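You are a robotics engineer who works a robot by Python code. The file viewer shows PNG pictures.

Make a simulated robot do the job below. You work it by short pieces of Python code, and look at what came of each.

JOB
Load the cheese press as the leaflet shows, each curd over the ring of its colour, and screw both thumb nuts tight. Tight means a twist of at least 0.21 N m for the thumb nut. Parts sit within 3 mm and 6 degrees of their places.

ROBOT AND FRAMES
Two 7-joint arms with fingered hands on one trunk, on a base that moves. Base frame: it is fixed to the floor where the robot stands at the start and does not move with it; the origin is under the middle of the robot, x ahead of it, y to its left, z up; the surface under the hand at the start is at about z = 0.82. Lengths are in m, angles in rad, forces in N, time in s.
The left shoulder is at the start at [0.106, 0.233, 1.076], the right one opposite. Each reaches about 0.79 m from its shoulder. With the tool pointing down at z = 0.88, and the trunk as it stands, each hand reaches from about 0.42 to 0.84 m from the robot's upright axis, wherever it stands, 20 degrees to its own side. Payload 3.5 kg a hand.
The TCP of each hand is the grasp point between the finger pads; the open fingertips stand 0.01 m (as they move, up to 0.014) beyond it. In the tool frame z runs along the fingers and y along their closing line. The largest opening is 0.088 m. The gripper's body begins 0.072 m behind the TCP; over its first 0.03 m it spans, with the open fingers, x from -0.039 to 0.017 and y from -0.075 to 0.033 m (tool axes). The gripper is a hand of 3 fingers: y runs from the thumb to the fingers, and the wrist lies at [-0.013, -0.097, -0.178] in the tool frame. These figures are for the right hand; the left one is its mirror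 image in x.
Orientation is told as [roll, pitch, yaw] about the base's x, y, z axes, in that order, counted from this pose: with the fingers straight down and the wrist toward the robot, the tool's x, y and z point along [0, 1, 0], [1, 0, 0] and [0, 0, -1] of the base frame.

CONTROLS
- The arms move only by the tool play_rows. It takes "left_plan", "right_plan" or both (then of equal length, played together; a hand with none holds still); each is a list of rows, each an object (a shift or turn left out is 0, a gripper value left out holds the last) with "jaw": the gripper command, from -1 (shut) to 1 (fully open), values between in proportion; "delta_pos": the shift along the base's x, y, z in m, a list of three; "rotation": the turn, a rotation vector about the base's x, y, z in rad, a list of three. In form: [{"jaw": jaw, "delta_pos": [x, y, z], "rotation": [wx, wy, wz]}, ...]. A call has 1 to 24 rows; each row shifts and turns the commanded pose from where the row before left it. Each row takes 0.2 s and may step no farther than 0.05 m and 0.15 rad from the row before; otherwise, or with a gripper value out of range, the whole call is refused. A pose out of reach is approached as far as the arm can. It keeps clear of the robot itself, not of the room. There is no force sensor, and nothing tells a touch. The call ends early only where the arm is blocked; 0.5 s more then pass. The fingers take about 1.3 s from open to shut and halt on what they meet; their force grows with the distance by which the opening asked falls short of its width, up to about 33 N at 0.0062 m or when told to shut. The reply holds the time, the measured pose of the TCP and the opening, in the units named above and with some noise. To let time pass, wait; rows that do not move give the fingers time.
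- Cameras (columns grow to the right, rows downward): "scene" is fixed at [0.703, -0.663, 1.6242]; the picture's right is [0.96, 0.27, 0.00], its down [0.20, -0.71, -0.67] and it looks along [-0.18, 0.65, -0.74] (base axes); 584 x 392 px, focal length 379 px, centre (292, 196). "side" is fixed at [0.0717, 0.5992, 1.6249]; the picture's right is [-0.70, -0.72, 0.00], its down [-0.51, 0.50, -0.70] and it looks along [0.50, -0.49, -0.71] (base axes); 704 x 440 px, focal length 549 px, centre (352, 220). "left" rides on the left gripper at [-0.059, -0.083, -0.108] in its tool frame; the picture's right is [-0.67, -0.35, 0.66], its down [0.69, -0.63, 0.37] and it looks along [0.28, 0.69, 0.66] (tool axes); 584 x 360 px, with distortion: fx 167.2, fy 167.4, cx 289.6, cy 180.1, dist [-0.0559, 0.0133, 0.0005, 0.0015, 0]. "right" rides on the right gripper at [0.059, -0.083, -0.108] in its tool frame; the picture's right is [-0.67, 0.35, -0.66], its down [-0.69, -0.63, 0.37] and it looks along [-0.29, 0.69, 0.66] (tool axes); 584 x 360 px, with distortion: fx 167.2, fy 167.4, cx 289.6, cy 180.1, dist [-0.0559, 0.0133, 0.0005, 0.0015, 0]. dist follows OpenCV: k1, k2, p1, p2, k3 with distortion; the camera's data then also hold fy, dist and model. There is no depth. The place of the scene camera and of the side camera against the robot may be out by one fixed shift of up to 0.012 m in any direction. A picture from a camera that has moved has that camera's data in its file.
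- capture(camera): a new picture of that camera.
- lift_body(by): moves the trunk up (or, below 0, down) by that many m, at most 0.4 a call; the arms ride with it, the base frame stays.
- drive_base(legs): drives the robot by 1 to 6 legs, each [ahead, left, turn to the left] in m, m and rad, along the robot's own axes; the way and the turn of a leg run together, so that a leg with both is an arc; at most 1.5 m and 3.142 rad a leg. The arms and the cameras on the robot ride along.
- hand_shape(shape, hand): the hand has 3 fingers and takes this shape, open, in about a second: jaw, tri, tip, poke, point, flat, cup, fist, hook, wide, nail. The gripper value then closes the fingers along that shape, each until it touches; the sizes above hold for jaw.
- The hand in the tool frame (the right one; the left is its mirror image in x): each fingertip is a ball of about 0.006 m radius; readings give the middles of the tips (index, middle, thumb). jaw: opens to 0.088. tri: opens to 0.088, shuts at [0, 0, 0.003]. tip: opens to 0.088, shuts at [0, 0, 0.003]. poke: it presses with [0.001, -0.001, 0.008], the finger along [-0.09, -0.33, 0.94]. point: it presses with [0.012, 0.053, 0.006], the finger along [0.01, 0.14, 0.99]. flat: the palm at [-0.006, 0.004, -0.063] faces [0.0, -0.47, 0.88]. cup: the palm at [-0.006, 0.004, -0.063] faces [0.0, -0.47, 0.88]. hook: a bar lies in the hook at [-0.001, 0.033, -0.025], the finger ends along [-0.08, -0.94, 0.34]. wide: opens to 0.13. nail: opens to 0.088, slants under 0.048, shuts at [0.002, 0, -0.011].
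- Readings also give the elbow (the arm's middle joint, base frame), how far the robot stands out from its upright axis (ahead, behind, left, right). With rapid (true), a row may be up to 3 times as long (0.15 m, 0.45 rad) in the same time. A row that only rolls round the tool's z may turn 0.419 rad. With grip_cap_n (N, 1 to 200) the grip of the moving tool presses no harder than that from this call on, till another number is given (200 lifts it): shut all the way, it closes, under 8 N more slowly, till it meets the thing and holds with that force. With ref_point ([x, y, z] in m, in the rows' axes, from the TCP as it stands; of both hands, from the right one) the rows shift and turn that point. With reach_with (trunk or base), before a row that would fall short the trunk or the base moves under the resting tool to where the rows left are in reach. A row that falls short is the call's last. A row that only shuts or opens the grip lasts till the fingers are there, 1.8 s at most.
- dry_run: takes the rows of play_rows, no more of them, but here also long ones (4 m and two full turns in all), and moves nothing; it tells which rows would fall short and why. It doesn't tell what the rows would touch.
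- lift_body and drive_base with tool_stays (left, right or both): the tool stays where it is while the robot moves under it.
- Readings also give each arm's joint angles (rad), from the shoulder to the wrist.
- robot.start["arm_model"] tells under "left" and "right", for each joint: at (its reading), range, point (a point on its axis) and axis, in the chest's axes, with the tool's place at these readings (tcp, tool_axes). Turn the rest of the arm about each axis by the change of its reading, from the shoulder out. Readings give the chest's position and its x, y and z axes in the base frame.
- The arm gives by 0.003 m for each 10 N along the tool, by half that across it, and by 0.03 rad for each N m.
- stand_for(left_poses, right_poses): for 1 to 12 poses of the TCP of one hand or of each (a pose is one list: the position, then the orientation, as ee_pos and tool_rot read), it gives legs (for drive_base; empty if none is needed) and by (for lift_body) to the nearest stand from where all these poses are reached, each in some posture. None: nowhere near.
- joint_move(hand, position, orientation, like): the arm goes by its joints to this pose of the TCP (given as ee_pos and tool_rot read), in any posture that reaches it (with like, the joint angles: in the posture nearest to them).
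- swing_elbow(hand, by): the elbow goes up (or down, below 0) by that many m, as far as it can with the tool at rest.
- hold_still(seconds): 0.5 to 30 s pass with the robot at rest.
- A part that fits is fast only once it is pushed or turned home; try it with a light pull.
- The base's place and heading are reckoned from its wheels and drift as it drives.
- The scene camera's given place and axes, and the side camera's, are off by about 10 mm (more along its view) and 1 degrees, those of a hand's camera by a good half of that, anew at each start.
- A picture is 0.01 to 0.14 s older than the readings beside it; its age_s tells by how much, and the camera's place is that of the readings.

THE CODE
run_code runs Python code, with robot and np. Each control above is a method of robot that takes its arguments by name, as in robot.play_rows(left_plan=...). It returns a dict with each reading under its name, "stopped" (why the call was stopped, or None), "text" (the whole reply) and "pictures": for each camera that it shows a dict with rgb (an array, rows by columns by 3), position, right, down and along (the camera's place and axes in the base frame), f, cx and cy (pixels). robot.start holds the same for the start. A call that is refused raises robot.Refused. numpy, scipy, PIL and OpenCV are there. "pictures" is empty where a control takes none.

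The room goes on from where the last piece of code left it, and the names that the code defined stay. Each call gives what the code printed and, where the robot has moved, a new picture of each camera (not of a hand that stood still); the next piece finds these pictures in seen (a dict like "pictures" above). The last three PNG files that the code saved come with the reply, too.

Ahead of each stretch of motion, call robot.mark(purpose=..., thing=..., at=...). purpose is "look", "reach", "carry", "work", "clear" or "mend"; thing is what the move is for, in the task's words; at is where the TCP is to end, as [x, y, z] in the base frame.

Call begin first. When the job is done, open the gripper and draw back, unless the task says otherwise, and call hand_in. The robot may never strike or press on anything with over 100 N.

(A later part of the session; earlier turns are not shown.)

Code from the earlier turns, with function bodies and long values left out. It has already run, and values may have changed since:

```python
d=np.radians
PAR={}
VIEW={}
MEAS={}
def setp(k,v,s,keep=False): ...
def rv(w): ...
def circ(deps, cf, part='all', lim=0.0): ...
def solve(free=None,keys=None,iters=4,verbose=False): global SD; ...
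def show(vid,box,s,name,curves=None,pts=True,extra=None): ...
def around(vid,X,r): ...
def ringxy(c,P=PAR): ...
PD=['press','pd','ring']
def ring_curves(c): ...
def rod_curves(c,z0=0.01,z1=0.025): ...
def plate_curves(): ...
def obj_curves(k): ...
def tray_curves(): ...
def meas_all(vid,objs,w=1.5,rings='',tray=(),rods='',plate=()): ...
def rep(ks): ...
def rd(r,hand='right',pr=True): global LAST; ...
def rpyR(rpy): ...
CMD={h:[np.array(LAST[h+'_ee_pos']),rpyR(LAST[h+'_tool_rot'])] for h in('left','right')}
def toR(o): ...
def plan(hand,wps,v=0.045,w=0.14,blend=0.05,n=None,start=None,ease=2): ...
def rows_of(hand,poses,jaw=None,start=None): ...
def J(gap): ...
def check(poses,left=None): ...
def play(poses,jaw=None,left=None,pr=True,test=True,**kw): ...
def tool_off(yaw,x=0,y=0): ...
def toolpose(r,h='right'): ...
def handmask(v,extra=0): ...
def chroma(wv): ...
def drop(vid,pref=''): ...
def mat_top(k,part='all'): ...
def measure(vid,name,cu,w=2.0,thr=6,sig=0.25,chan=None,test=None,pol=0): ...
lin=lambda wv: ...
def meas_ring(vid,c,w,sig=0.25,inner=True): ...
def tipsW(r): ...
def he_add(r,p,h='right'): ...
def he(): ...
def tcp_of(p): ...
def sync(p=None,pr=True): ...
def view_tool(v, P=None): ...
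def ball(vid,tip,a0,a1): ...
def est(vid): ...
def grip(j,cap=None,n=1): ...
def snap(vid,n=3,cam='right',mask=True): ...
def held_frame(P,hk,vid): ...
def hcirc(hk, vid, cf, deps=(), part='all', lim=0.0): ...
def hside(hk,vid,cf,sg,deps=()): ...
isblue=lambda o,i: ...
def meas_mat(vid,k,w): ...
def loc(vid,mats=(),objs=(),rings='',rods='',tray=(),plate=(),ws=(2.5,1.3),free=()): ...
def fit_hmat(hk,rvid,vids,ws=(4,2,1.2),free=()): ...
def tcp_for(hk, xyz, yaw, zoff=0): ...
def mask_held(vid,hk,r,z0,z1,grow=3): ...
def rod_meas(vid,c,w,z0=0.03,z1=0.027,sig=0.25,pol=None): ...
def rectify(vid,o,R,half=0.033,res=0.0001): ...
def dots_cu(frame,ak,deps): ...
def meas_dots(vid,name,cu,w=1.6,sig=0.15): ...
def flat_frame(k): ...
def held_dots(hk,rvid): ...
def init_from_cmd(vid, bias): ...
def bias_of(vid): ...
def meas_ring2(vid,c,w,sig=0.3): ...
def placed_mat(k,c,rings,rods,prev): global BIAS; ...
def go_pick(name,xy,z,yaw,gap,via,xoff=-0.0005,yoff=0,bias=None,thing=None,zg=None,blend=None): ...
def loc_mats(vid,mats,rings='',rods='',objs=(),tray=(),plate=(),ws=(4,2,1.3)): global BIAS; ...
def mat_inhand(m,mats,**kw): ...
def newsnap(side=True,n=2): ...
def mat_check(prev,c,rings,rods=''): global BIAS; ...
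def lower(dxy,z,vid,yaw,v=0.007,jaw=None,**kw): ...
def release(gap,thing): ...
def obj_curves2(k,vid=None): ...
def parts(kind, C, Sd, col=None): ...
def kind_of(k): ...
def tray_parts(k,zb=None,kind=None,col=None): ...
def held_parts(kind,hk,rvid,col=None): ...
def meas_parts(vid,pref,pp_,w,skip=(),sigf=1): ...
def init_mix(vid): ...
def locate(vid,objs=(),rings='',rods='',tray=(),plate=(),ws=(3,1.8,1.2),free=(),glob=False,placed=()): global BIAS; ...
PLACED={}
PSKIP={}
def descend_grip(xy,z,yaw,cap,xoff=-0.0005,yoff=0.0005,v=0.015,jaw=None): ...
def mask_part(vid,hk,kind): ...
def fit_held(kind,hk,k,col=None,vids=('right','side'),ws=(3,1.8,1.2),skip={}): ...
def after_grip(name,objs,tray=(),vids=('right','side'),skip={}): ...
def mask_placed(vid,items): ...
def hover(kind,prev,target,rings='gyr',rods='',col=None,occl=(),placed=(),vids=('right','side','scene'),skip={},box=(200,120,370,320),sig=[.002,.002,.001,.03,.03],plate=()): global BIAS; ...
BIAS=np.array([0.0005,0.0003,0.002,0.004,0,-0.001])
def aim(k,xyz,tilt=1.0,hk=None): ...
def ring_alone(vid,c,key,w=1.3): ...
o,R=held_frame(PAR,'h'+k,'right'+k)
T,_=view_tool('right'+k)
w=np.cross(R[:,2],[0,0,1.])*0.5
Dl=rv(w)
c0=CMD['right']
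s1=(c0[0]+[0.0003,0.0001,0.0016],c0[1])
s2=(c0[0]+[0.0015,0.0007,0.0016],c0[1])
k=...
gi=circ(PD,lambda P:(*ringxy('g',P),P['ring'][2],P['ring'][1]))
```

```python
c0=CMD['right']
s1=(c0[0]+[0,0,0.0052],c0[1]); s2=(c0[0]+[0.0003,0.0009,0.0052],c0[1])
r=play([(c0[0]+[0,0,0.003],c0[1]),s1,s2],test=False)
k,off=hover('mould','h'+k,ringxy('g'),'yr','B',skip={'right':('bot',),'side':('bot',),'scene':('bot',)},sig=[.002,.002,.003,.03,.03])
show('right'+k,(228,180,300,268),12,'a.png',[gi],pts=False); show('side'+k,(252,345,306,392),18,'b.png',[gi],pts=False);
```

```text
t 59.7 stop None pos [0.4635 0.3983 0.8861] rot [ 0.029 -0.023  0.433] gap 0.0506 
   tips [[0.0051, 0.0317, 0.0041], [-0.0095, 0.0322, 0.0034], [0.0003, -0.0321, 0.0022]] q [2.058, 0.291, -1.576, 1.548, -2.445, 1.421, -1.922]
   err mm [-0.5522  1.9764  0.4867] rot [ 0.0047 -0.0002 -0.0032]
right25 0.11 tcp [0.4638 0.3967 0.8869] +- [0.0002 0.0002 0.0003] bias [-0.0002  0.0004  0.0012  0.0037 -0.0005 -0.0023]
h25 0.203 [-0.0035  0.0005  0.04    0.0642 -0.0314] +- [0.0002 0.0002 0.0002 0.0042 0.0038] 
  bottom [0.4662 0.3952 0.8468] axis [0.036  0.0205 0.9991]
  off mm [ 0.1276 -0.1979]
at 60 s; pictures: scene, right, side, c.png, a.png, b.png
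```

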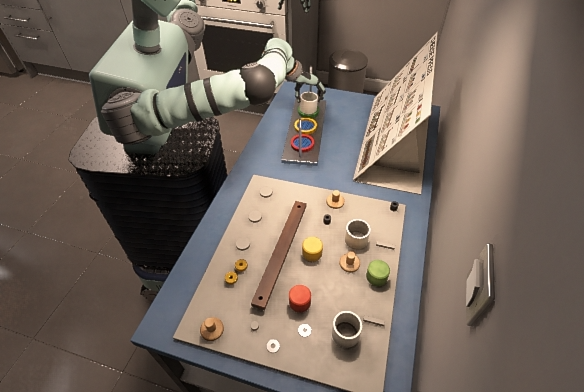

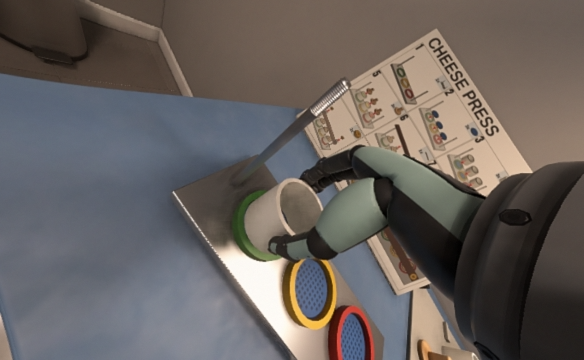

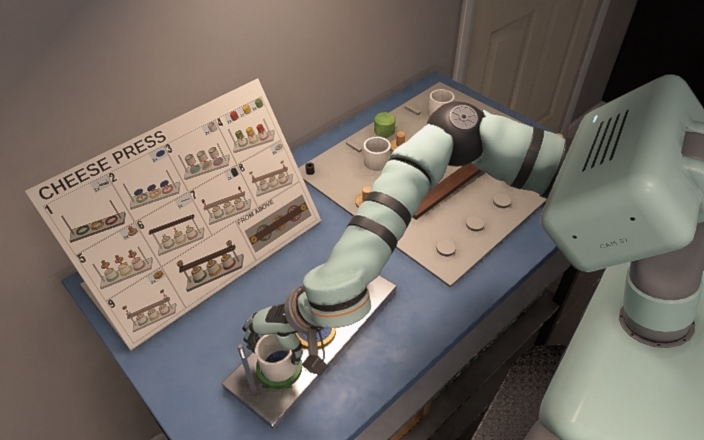

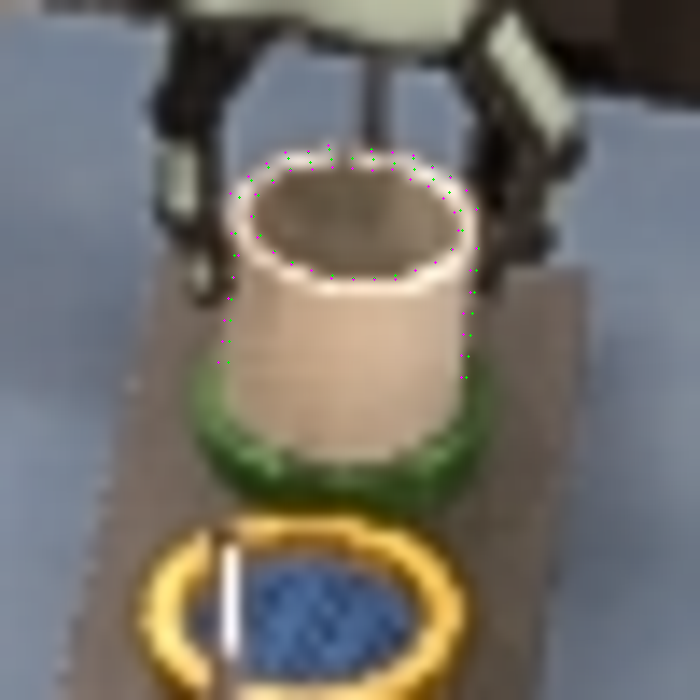

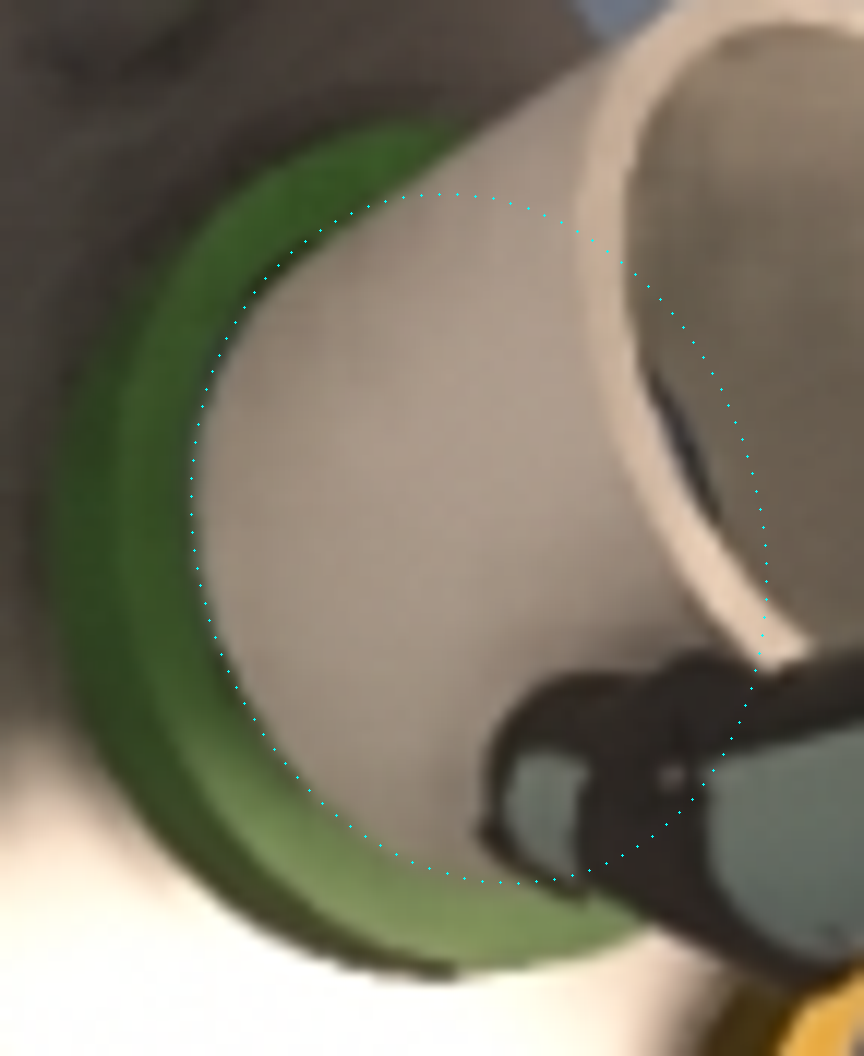

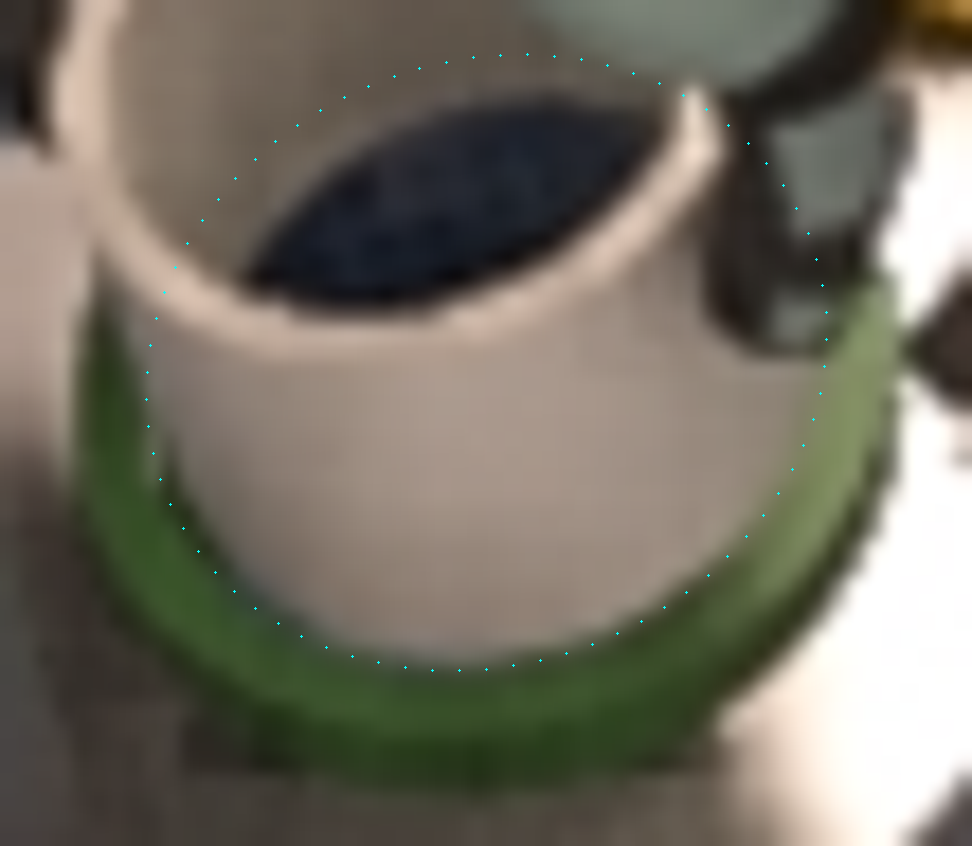

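```python
c0=CMD['right']
r=play([(c0[0]+np.array(x)/1000,c0[1]) for x in [(0.4,0.7,-0.3),(0.4,0.7,-1.3),(0.4,0.7,-2.8),(0.2,0.4,-4.8),(0,0.2,-6.3)]],test=False)
k,off=hover('mould','h'+k,ringxy('g'),'yr','B',skip={'right':('bot',),'side':('bot',),'scene':('bot',)},sig=[.002,.002,.003,.03,.03])
show('right'+k,(228,180,300,268),12,'a.png',[gi],pts=False); show('side'+k,(252,345,306,392),18,'b.png',[gi],pts=False);
```

```text
t 60.9 stop None pos [0.4658 0.3966 0.8827] rot [ 0.028 -0.024  0.432] gap 0.0502 
   tips [[0.0045, 0.0309, 0.004], [-0.0095, 0.0322, 0.0034], [-0.0016, -0.0324, 0.0011]] q [2.049, 0.288, -1.585, 1.541, -2.452, 1.412, -1.915]
   err mm [1.7478 0.0764 3.3867] rot [ 0.0042 -0.0015 -0.0042]
right26 0.107 tcp [0.4654 0.3967 0.8826] +- [0.0002 0.0002 0.0003] bias [ 0.0013  0.0002  0.0033  0.0043 -0.0016 -0.0039]
h26 0.194 [-0.0016 -0.      0.0388  0.0642  0.058 ] +- [0.0002 0.0002 0.0002 0.0037 0.0036] 
  bottom [0.4664 0.3966 0.8437] axis [ 0.0724 -0.0612  0.9955]
  off mm [0.3937 1.2574]
at 61 s; pictures: scene, right, side, c.png, a.png, b.png
```

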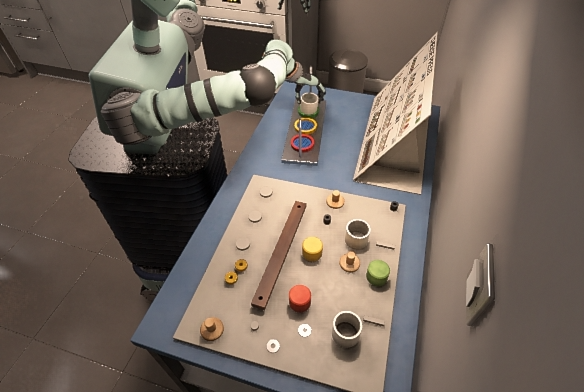

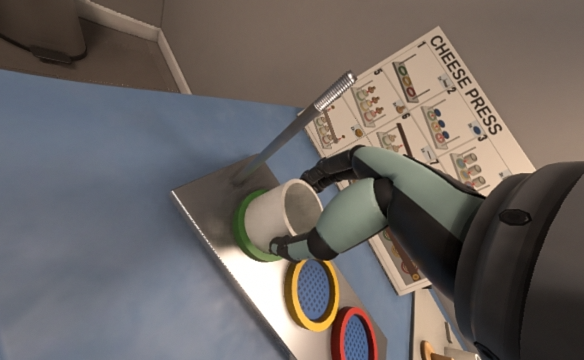

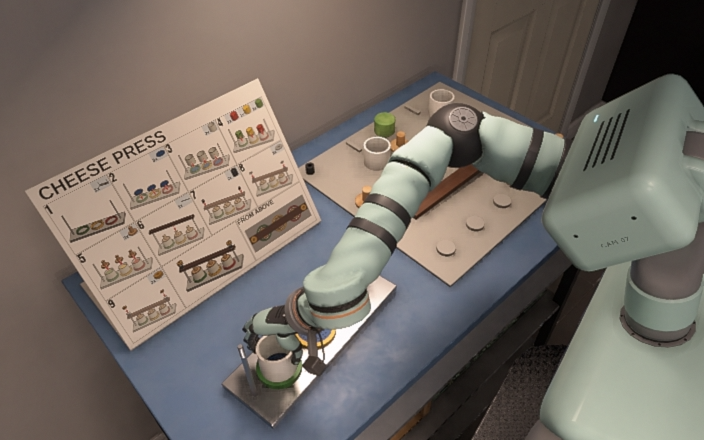

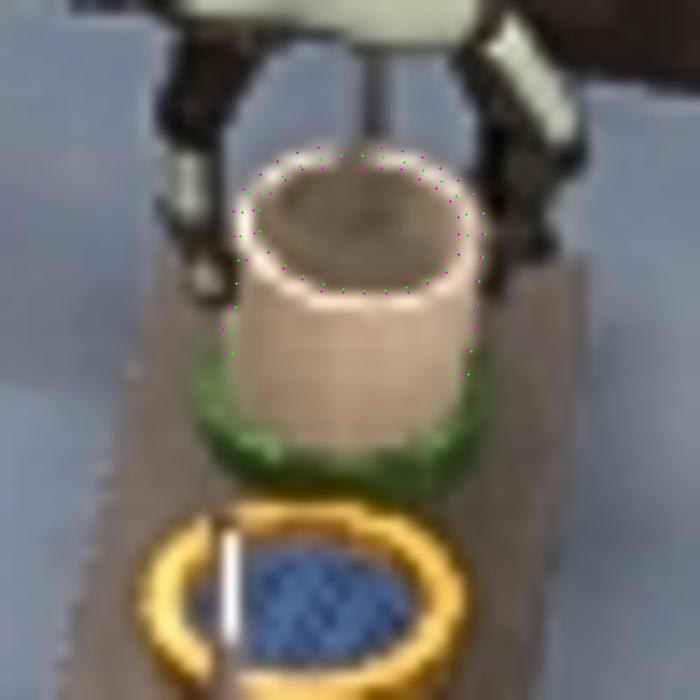

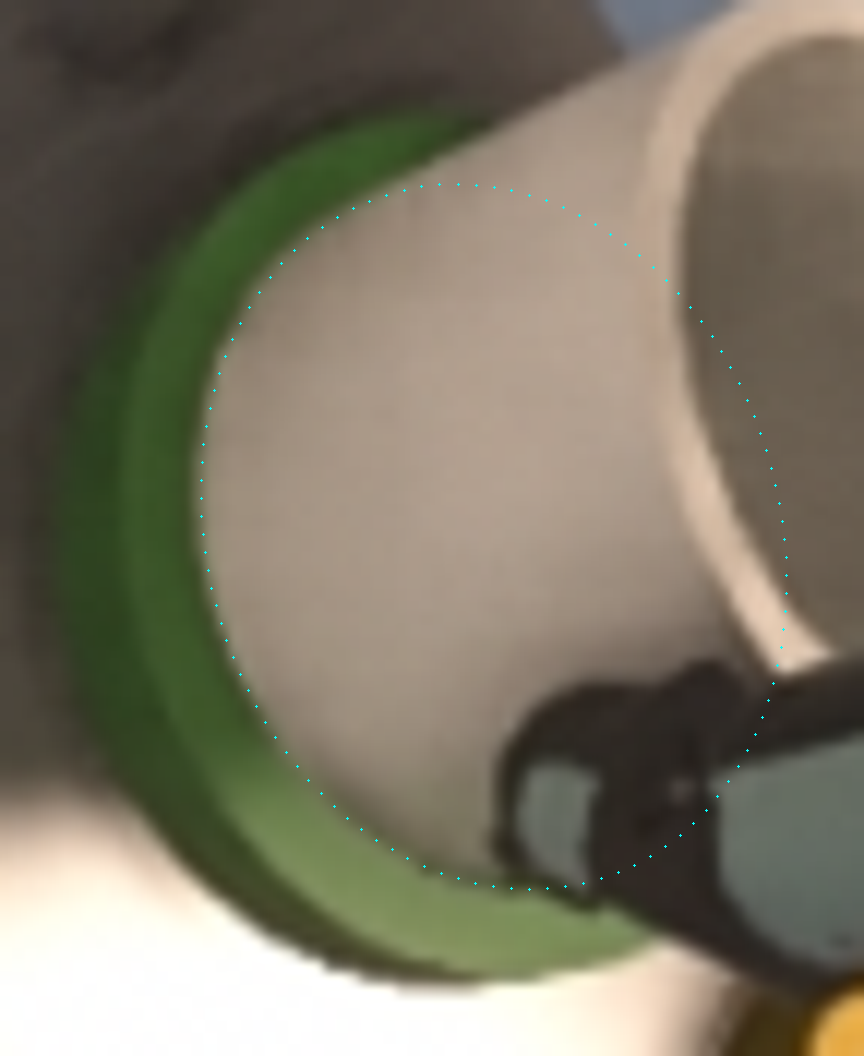

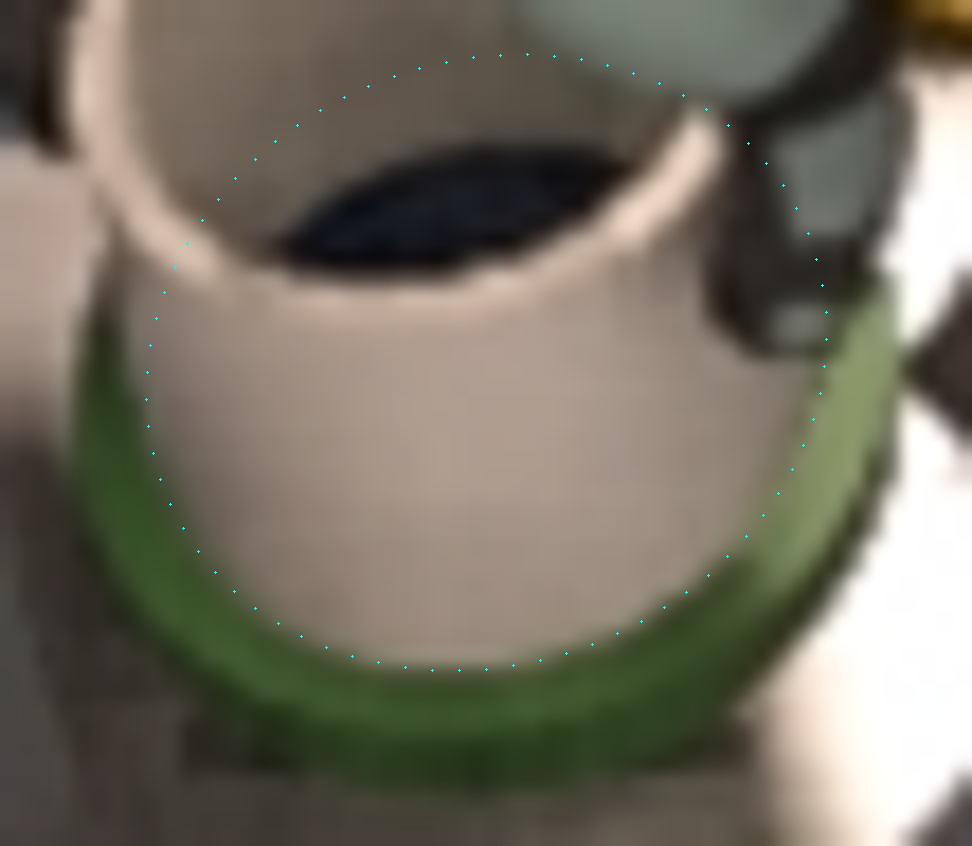

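```python
c0=CMD['right']
o,R=held_frame(PAR,'h'+k,'right'+k); T,_=view_tool('right'+k)
w=np.cross(R[:,2],[0,0,1.])*0.3; Dl=rv(w)
s1=(c0[0]+[0,0,0.0042],c0[1])
s2=(s1[0]+(Dl@(T-o)-(T-o))+[0.0016,-0.0006,0],Dl@c0[1])
r=play([s1,((s1[0]+s2[0])/2,rv(w/2)@c0[1]),s2],test=False)
k,off=hover('mould','h'+k,ringxy('g'),'yr','B',skip={'right':('bot',),'side':('bot',),'scene':('bot',)},sig=[.002,.002,.003,.03,.03])
show('right'+k,(228,180,300,268),12,'a.png',[gi],pts=False); show('side'+k,(252,345,306,392),18,'b.png',[gi],pts=False);
```

```text
t 61.8 stop None pos [0.4651 0.3982 0.8839] rot [ 0.    -0.03   0.434] gap 0.0502 
   tips [[0.0053, 0.0307, 0.0034], [-0.0095, 0.0322, 0.0034], [0.0, -0.0322, 0.0019]] q [2.07, 0.276, -1.593, 1.532, -2.445, 1.429, -1.93]
   err mm [0.2907 1.5641 0.4277] rot [-0.0003  0.003  -0.003 ]
right27 0.112 tcp [0.465  0.3979 0.8842] +- [0.0002 0.0002 0.0003] bias [ 0.0002  0.0013  0.0007  0.0014  0.0044 -0.003 ]
h27 0.204 [-0.0022  0.0001  0.0392  0.0594  0.0311] +- [0.0002 0.0002 0.0002 0.004  0.0037] 
  bottom [0.4671 0.3965 0.845 ] axis [ 0.0412 -0.0175  0.999 ]
  off mm [1.028  1.1307]
at 62 s; pictures: scene, side, c.png, a.png, b.png
```

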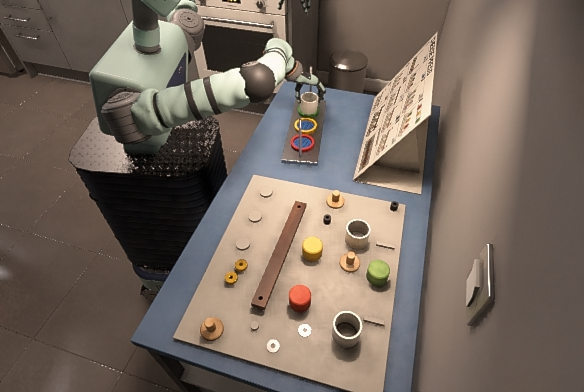

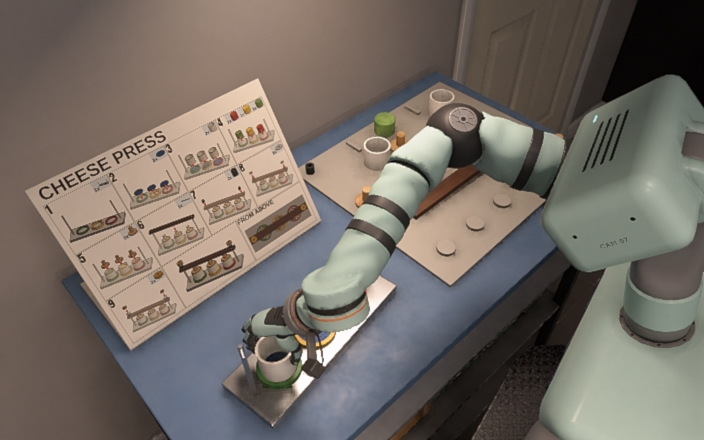

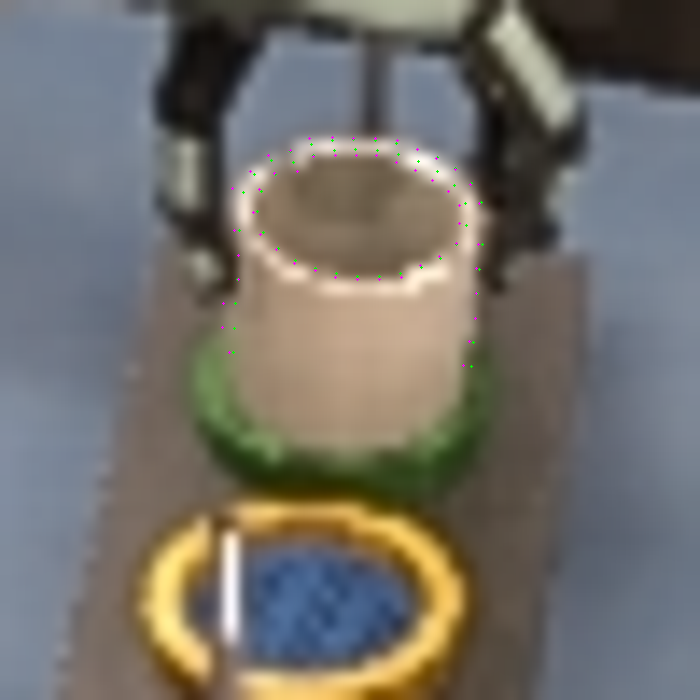

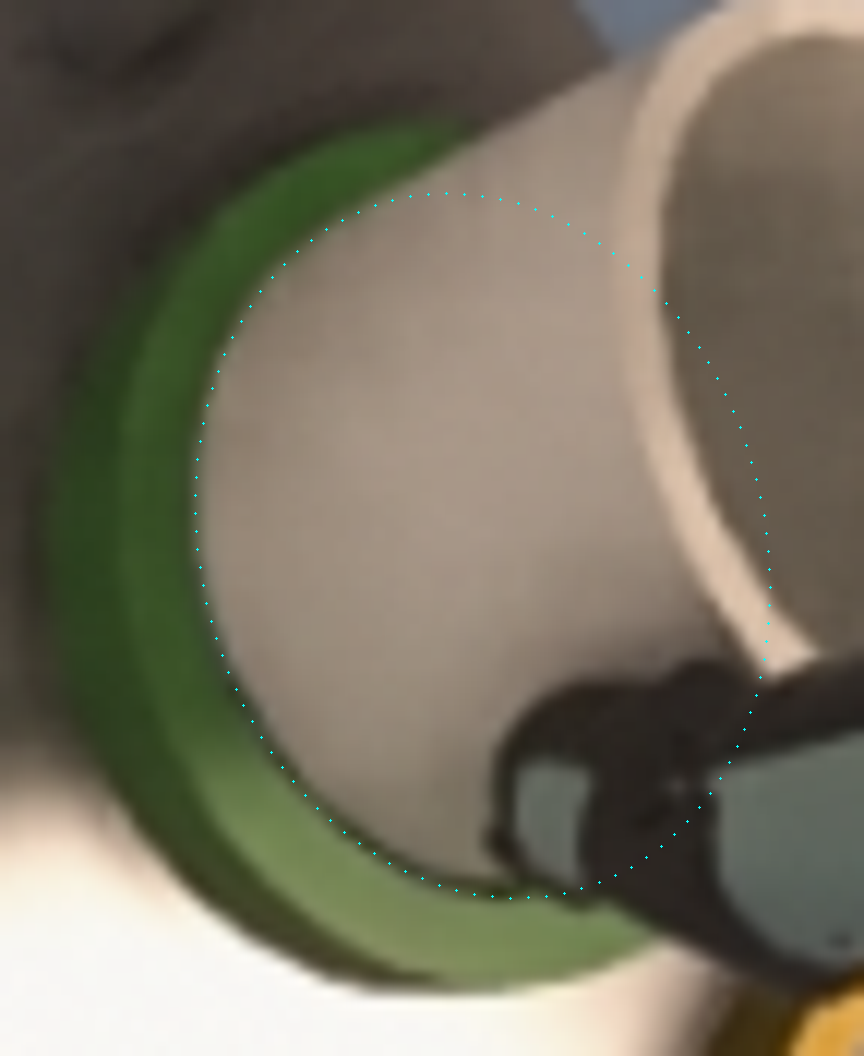

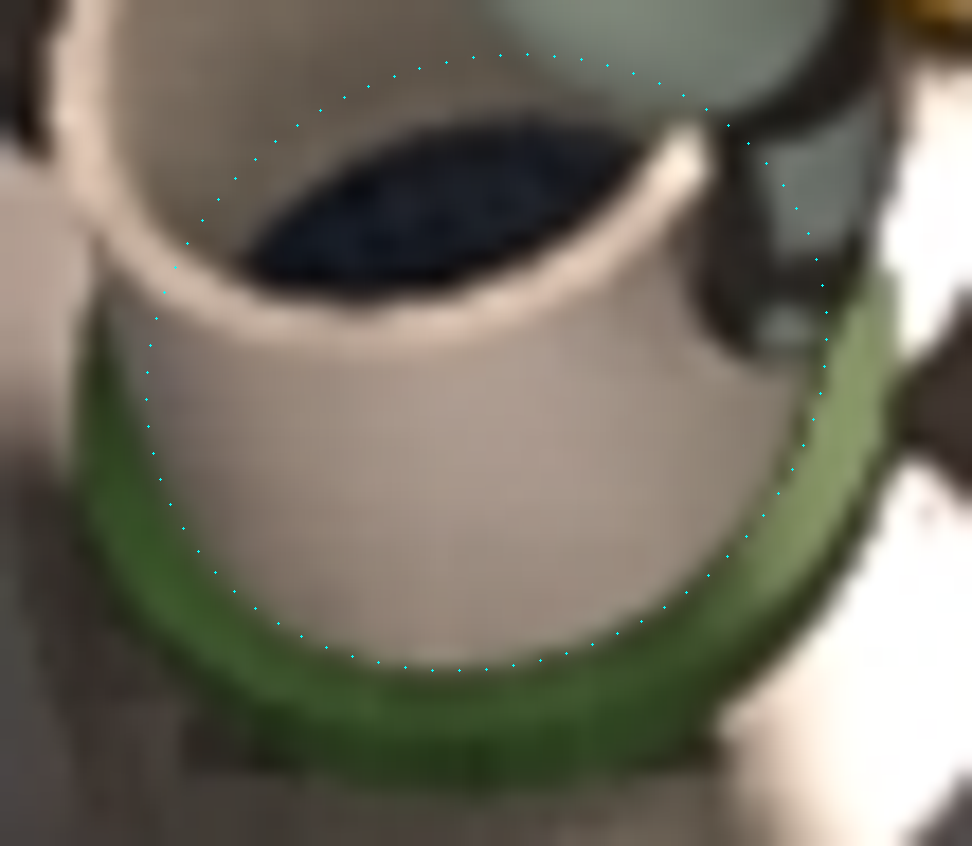

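```python
c0=CMD['right']
r=play([(c0[0]+np.array(x)/1000,c0[1]) for x in [(0.0,-1.0,0.6),(0.0,-1.0,0.6),(0.0,-1.0,-0.6),(-0.1,-1.0,-2.2),(-0.3,-1.0,-4.0)]],test=False)
k,off=hover('mould','h'+k,ringxy('g'),'yr','B',skip={'right':('bot',),'side':('bot',),'scene':('bot',)},sig=[.002,.002,.003,.03,.03])
show('right'+k,(228,180,300,268),12,'a.png',[gi],pts=False); show('side'+k,(252,345,306,392),18,'b.png',[gi],pts=False);
```

```text
t 63.0 stop None pos [0.4653 0.3977 0.8811] rot [ 0.    -0.03   0.434] gap 0.0502 
   tips [[0.0053, 0.0307, 0.0034], [-0.0095, 0.0322, 0.0034], [0.0, -0.0322, 0.0019]] q [2.065, 0.272, -1.599, 1.531, -2.452, 1.426, -1.925]
   err mm [0.7907 2.0641 1.6277] rot [-0.0003  0.003  -0.003 ]
right28 0.132 tcp [0.4656 0.3975 0.8816] +- [0.0002 0.0002 0.0003] bias [ 0.0011  0.0019  0.0022  0.0005  0.003  -0.0026]
h28 0.206 [-0.0024  0.0004  0.0395  0.0558  0.0277] +- [0.0002 0.0002 0.0002 0.0039 0.0037] 
  bottom [0.468  0.3961 0.8422] axis [ 0.0352 -0.0151  0.9993]
  off mm [2.0035 0.7063]
at 63 s; pictures: scene, right, side, c.png, a.png, b.png
```

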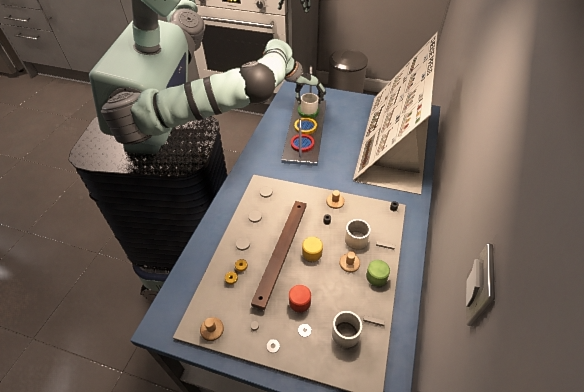

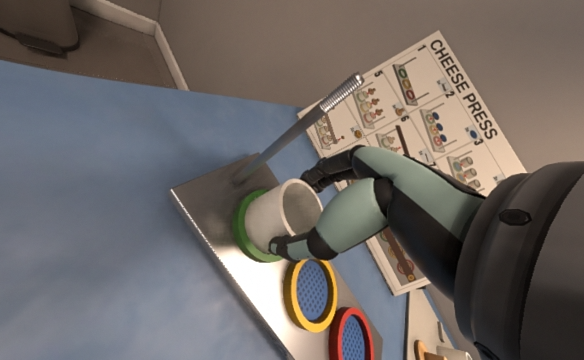

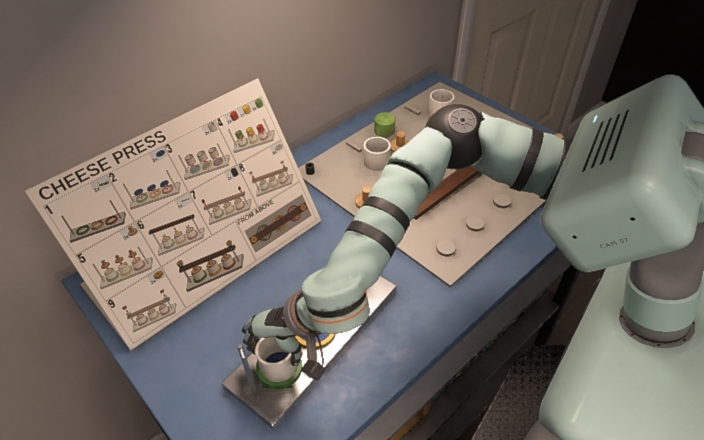

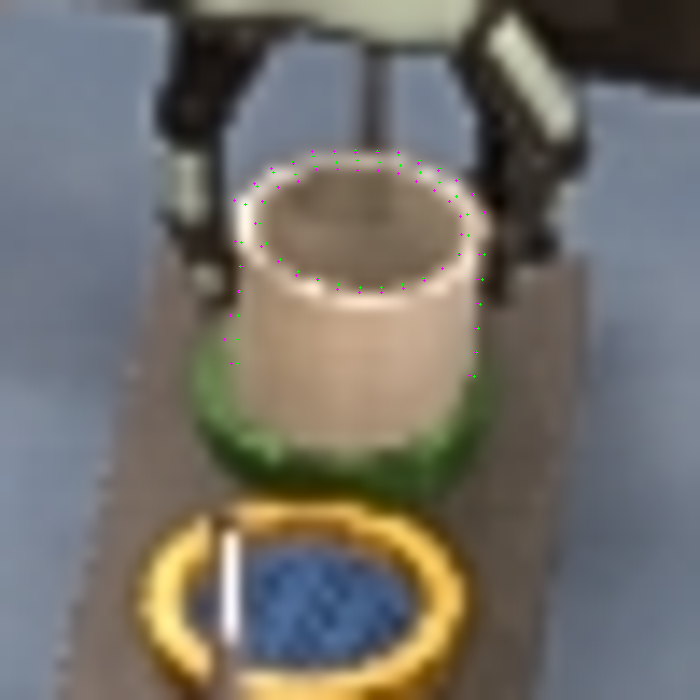

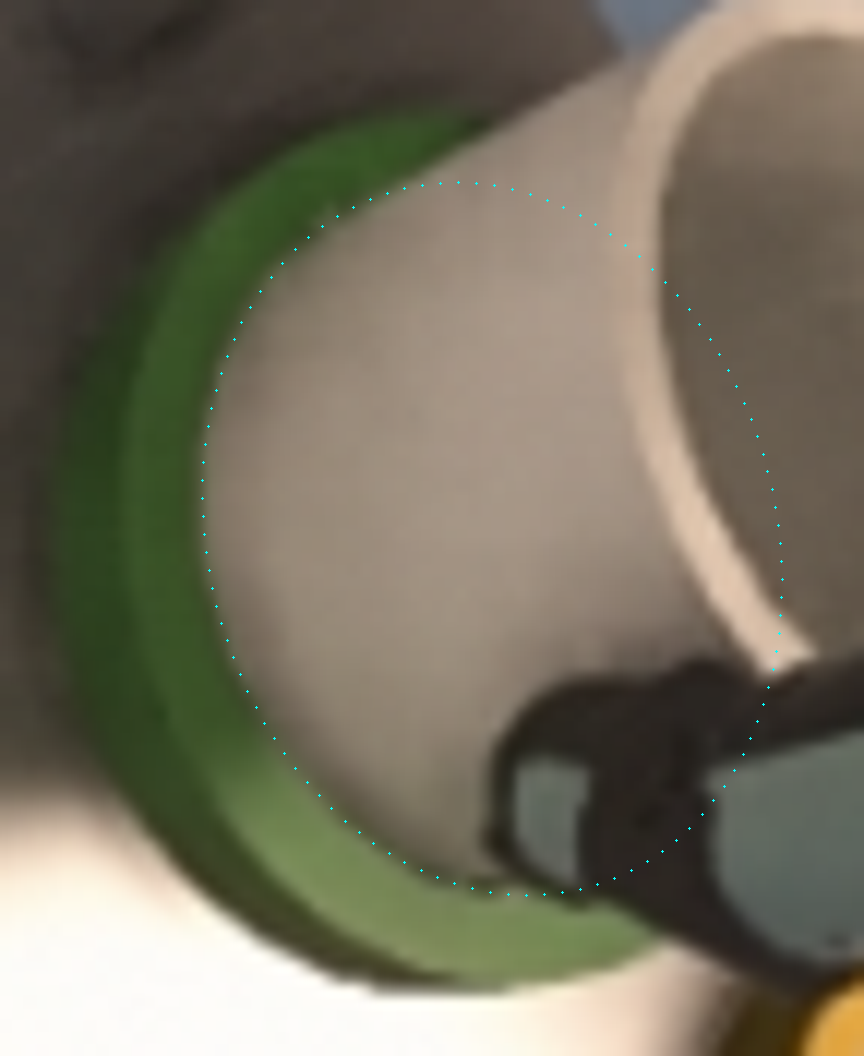

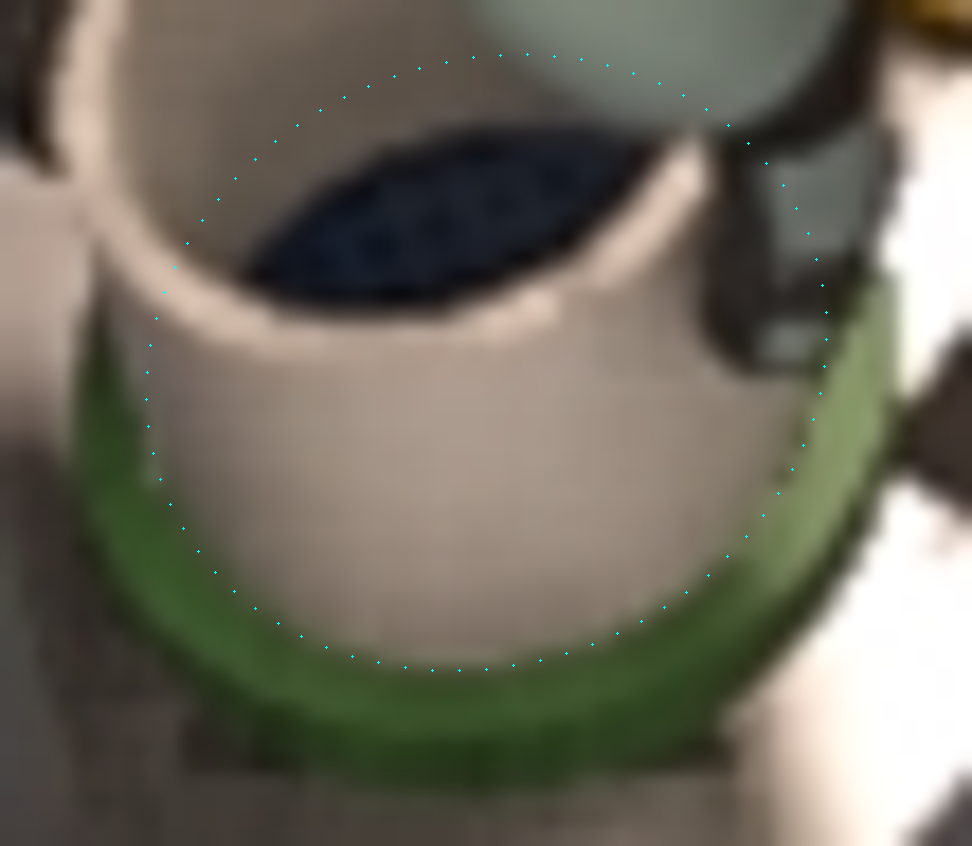

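```python
c0=CMD['right']
o,R=held_frame(PAR,'h'+k,'right'+k); T,_=view_tool('right'+k)
w=np.cross(R[:,2],[0,0,1.])*0.8; Dl=rv(w)
robot.mark(purpose='carry',thing='first mould',at=[0.464,0.397,0.877])
s2=(c0[0]+(Dl@(T-o)-(T-o))+[-0.0005,0,-0.005],Dl@c0[1])
r=play(plan('right',[s2],v=0.002,ease=0),test=False)
r=release(0.074,'first mould')
def placed_fit(kind,name,c,zb,k,rings,rods,occl=(),col=None,cams_=('right','side','scene','left'),skip=('bot',),free=(),placed=()):
    vid='right'+k; init_mix(vid); m=VIEW[vid]['mask']
    mask_placed(vid,occl); m2=VIEW[vid]['mask']
    for w in (3,1.8,1.2):
        VIEW[vid]['mask']=m2
        for cc in rings: meas_ring2(vid,cc,w)
        for cc in rods: rod_meas(vid,cc,w)
        VIEW[vid]['mask']=m
        for k_ in placed: meas_parts(vid,k_,PLACED[k_](),w,skip=PSKIP.get(k_,()))
        solve(['v_'+vid],iters=3)
    global BIAS; BIAS=bias_of(vid)
    setp(name,np.r_[ringxy(c),zb],[0.002,0.002,0.003])
    PLACED[name]=lambda:tray_parts(name,lambda P:P[name][2],kind,col); PSKIP[name]=skip
    for w in (2.5,1.3):
        for cam in cams_:
            if cam+k in VIEW: meas_parts(cam+k,name,PLACED[name](),w if cam=='right' else min(w,1.5),skip,1 if cam=='right' else 1.5)
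        e=solve([name]+list(free),iters=3)
    print(name,round(e,3),PAR[name],SD[name],'off mm',(PAR[name][:2]-ringxy(c))*1000,'bias',BIAS)
    o=PAR[name]+[0,0,0.02]
    show(vid,(200,120,370,320),5.5,'a.png'); show('side'+k,around('side'+k,o,40),10,'b.png'); show('scene'+k,around('scene'+k,o,25),14,'c.png')
k=newsnap(); snap('left'+k,4,'left')
MO=lambda c:(*ringxy(c),0.847,0.887,0.029)
placed_fit('mould','Mg','g',0.8385,k,'gyr','B',[MO('g')])
```

```text
t 63.8 stop None pos [0.4638 0.3984 0.8776] rot [-0.02  -0.053  0.434] gap 0.0496 
   tips [[0.006, 0.0308, 0.0029], [-0.0103, 0.0315, 0.0031], [0.0011, -0.0331, 0.0015]] q [2.073, 0.257, -1.62, 1.536, -2.478, 1.436, -1.902]
   err mm [0.8996 2.2884 3.2323] rot [ 0.0034  0.0018 -0.0038]
t 65.2 stop None pos [0.4638 0.3973 0.8754] rot [-0.021 -0.048  0.437] gap 0.0734 
   tips [[0.0054, 0.0432, 0.003], [-0.0085, 0.0429, 0.003], [0.0, -0.0446, 0.0027]] q [2.072, 0.255, -1.621, 1.538, -2.478, 1.438, -1.901]
Mg 0.291 [0.4672 0.3955 0.8389] [0.0001 0.0001 0.0002] off mm [1.173  0.0924] bias [ 0.0005  0.0014  0.0012  0.0014  0.0048 -0.0026]
at 65 s; pictures: scene, right, side, a.png, b.png, c.png
```

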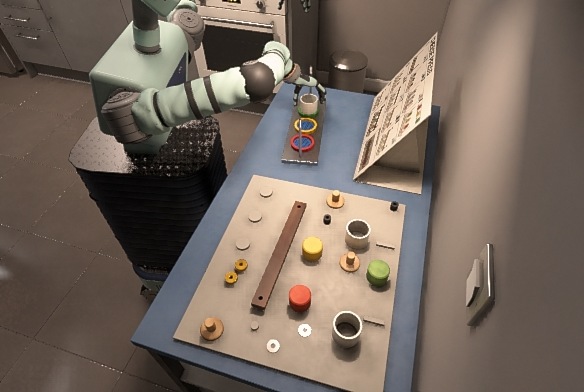

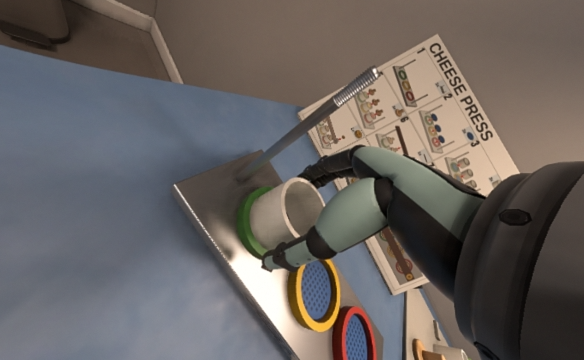

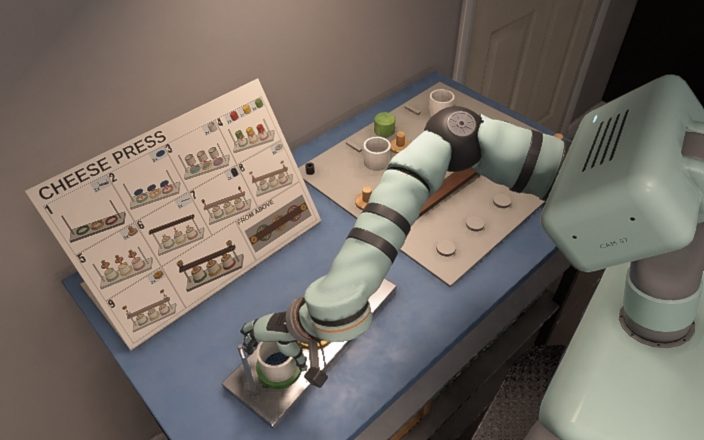

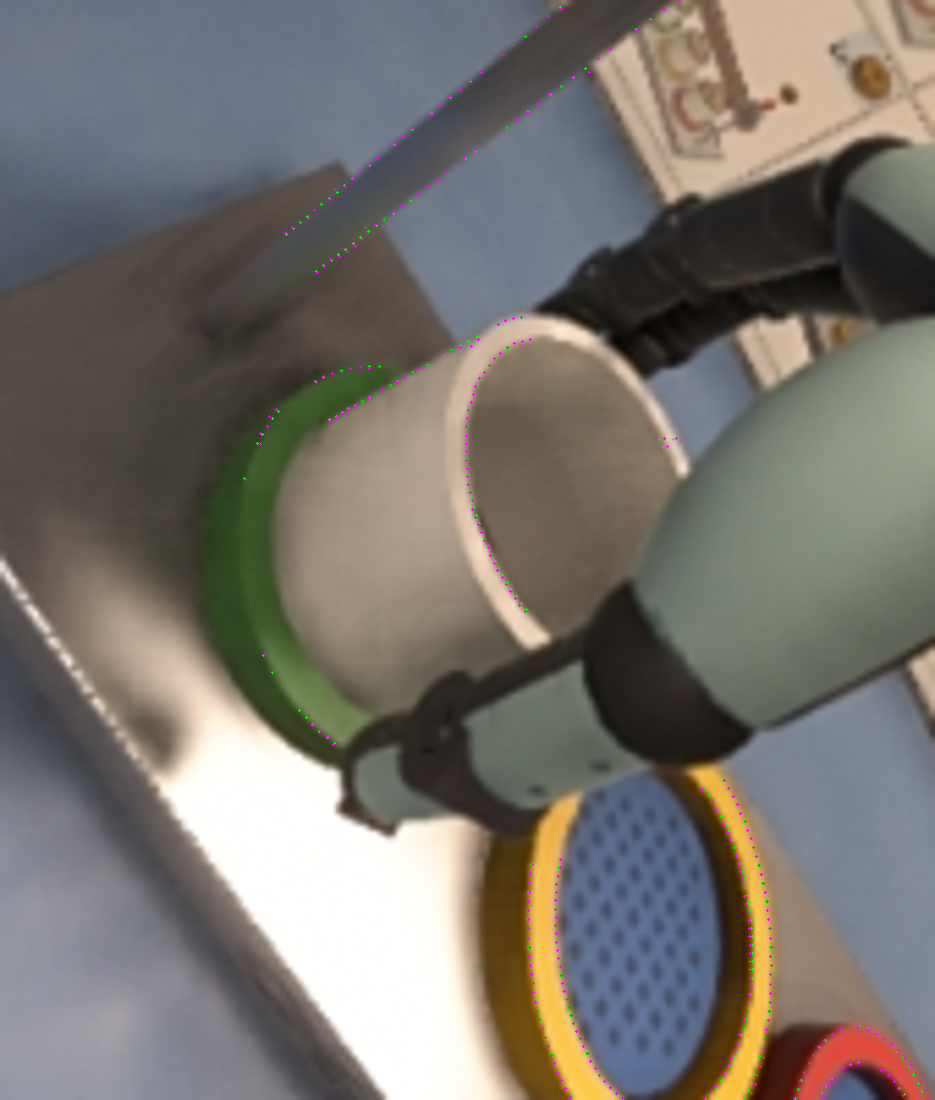

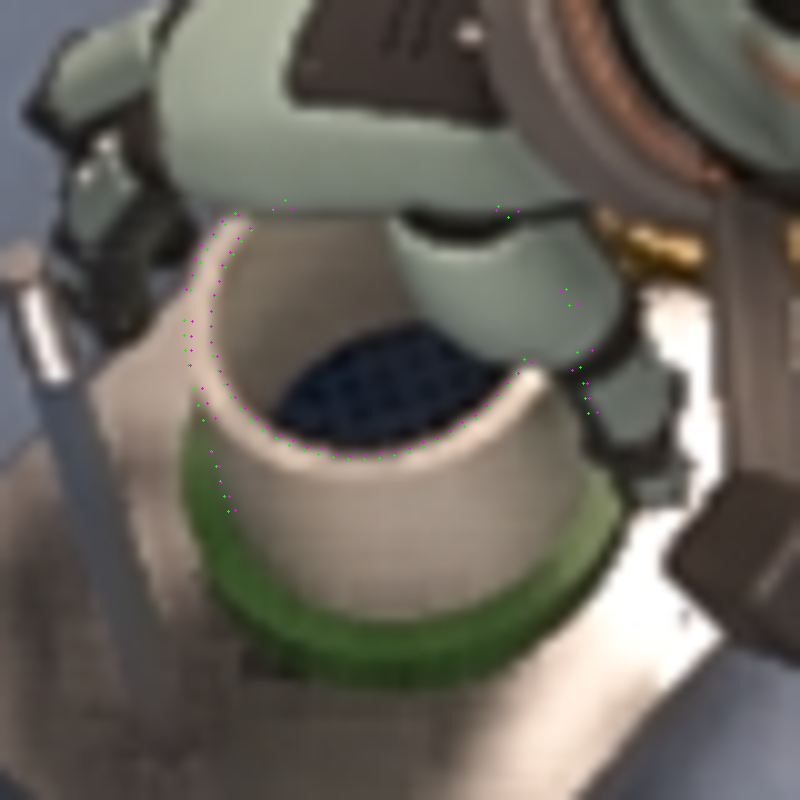

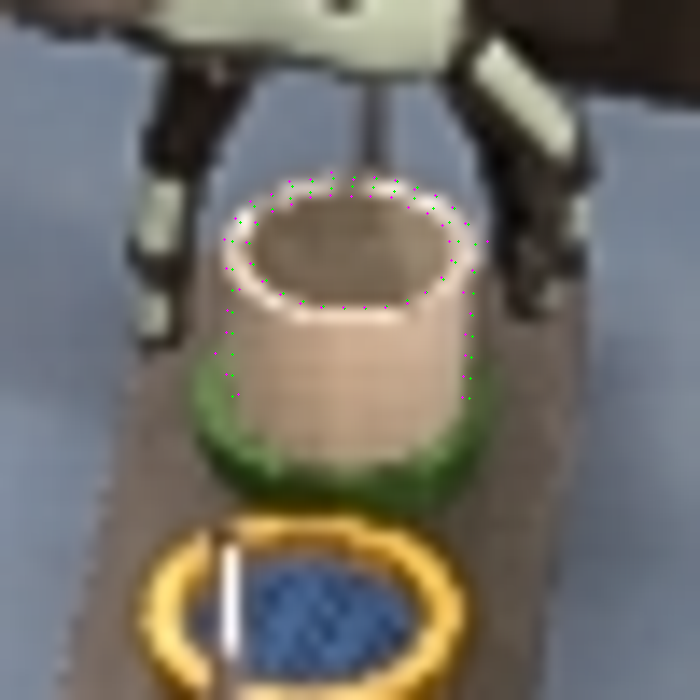

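```python
def plan_slow(wps,blend,last=0.012,vs=0.006,**kw):
    # a flowing path whose last centimetre is slow
    T,o=wps[-1]; T=np.array(T,float)
    a=plan('right',wps[:-1]+[(T+[0,0,last],o)],blend=blend,ease=3,**kw)
    n=int(np.ceil(last/vs))
    return a+[(T+[0,0,last*(1-(i+1)/n)],toR(o)) for i in range(n)]
def go_pick(name,xy,z,yaw,gap,via,xoff=-0.0005,yoff=0.0005,bias=(0.0015,0.0012,0.0005),zg=None,blend=None):
    t=np.r_[np.array(xy)-tool_off(yaw,xoff,yoff),z]
    robot.mark(purpose='reach',thing=name,at=[float(t[0]),float(t[1]),float(zg or z)])
    a=plan('right',via+[(t-np.array(bias),yaw)],blend=blend or 0.05,ease=3)
    jaw=[None]*4+[J(gap)]*(len(a)-4)
    return play(a,jaw)
p=CMD['right'][0]; y2=d(-10); t2=PAR['m2']
r=go_pick('second mould',t2,0.897,y2,0.074,[([p[0],p[1]-0.003,0.975],d(25)),([0.56,0.27,0.99],d(15)),([0.60,0.13,0.99],d(5)),([*t2,0.965],y2)],zg=0.868,blend=[0.04,0.06,0.06,0.04])
k=newsnap(); vid='right'+k; init_mix(vid)
locate(vid,['m2','f1','sp1','sp2','yel','grn'],tray=['t_left'],free=['m2'])
# the placed mould, now in the free
snap('left'+k,4,'left')
for c in('side','scene','left'): meas_parts(c+k,'Mg',PLACED['Mg'](),1.5,('bot',))
print(solve(['Mg'],[kk for kk in MEAS if kk[0].endswith(k)]),PAR['Mg'],(PAR['Mg'][:2]-ringxy('g'))*1000)
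show(vid,(130,40,420,360),3.6,'a.png'); show('side'+k,around('side'+k,PAR['Mg']+[0,0,.02],40),10,'b.png');
```

```text
t 69.4 stop None pos [ 0.7076 -0.0793  0.8971] rot [ 0.005 -0.001 -0.175] gap 0.0735 
   tips [[0.0054, 0.0432, 0.003], [-0.0085, 0.0429, 0.003], [0.0, -0.0446, 0.0027]] q [1.791, 1.33, -1.635, 1.552, -2.25, 1.159, -2.292]
   err mm [0.9129 1.0402 0.6   ] rot [ 0.0047 -0.0019 -0.0005]
right30 0.18 tcp [ 0.7075 -0.079   0.8964] bias [ 0.0008  0.0013 -0.0001  0.0079 -0.0023  0.0015]
0.34099473345912723 [0.4679 0.3949 0.8397] [ 1.8267 -0.4427]
at 69 s; pictures: scene, right, side, a.png, b.png
```

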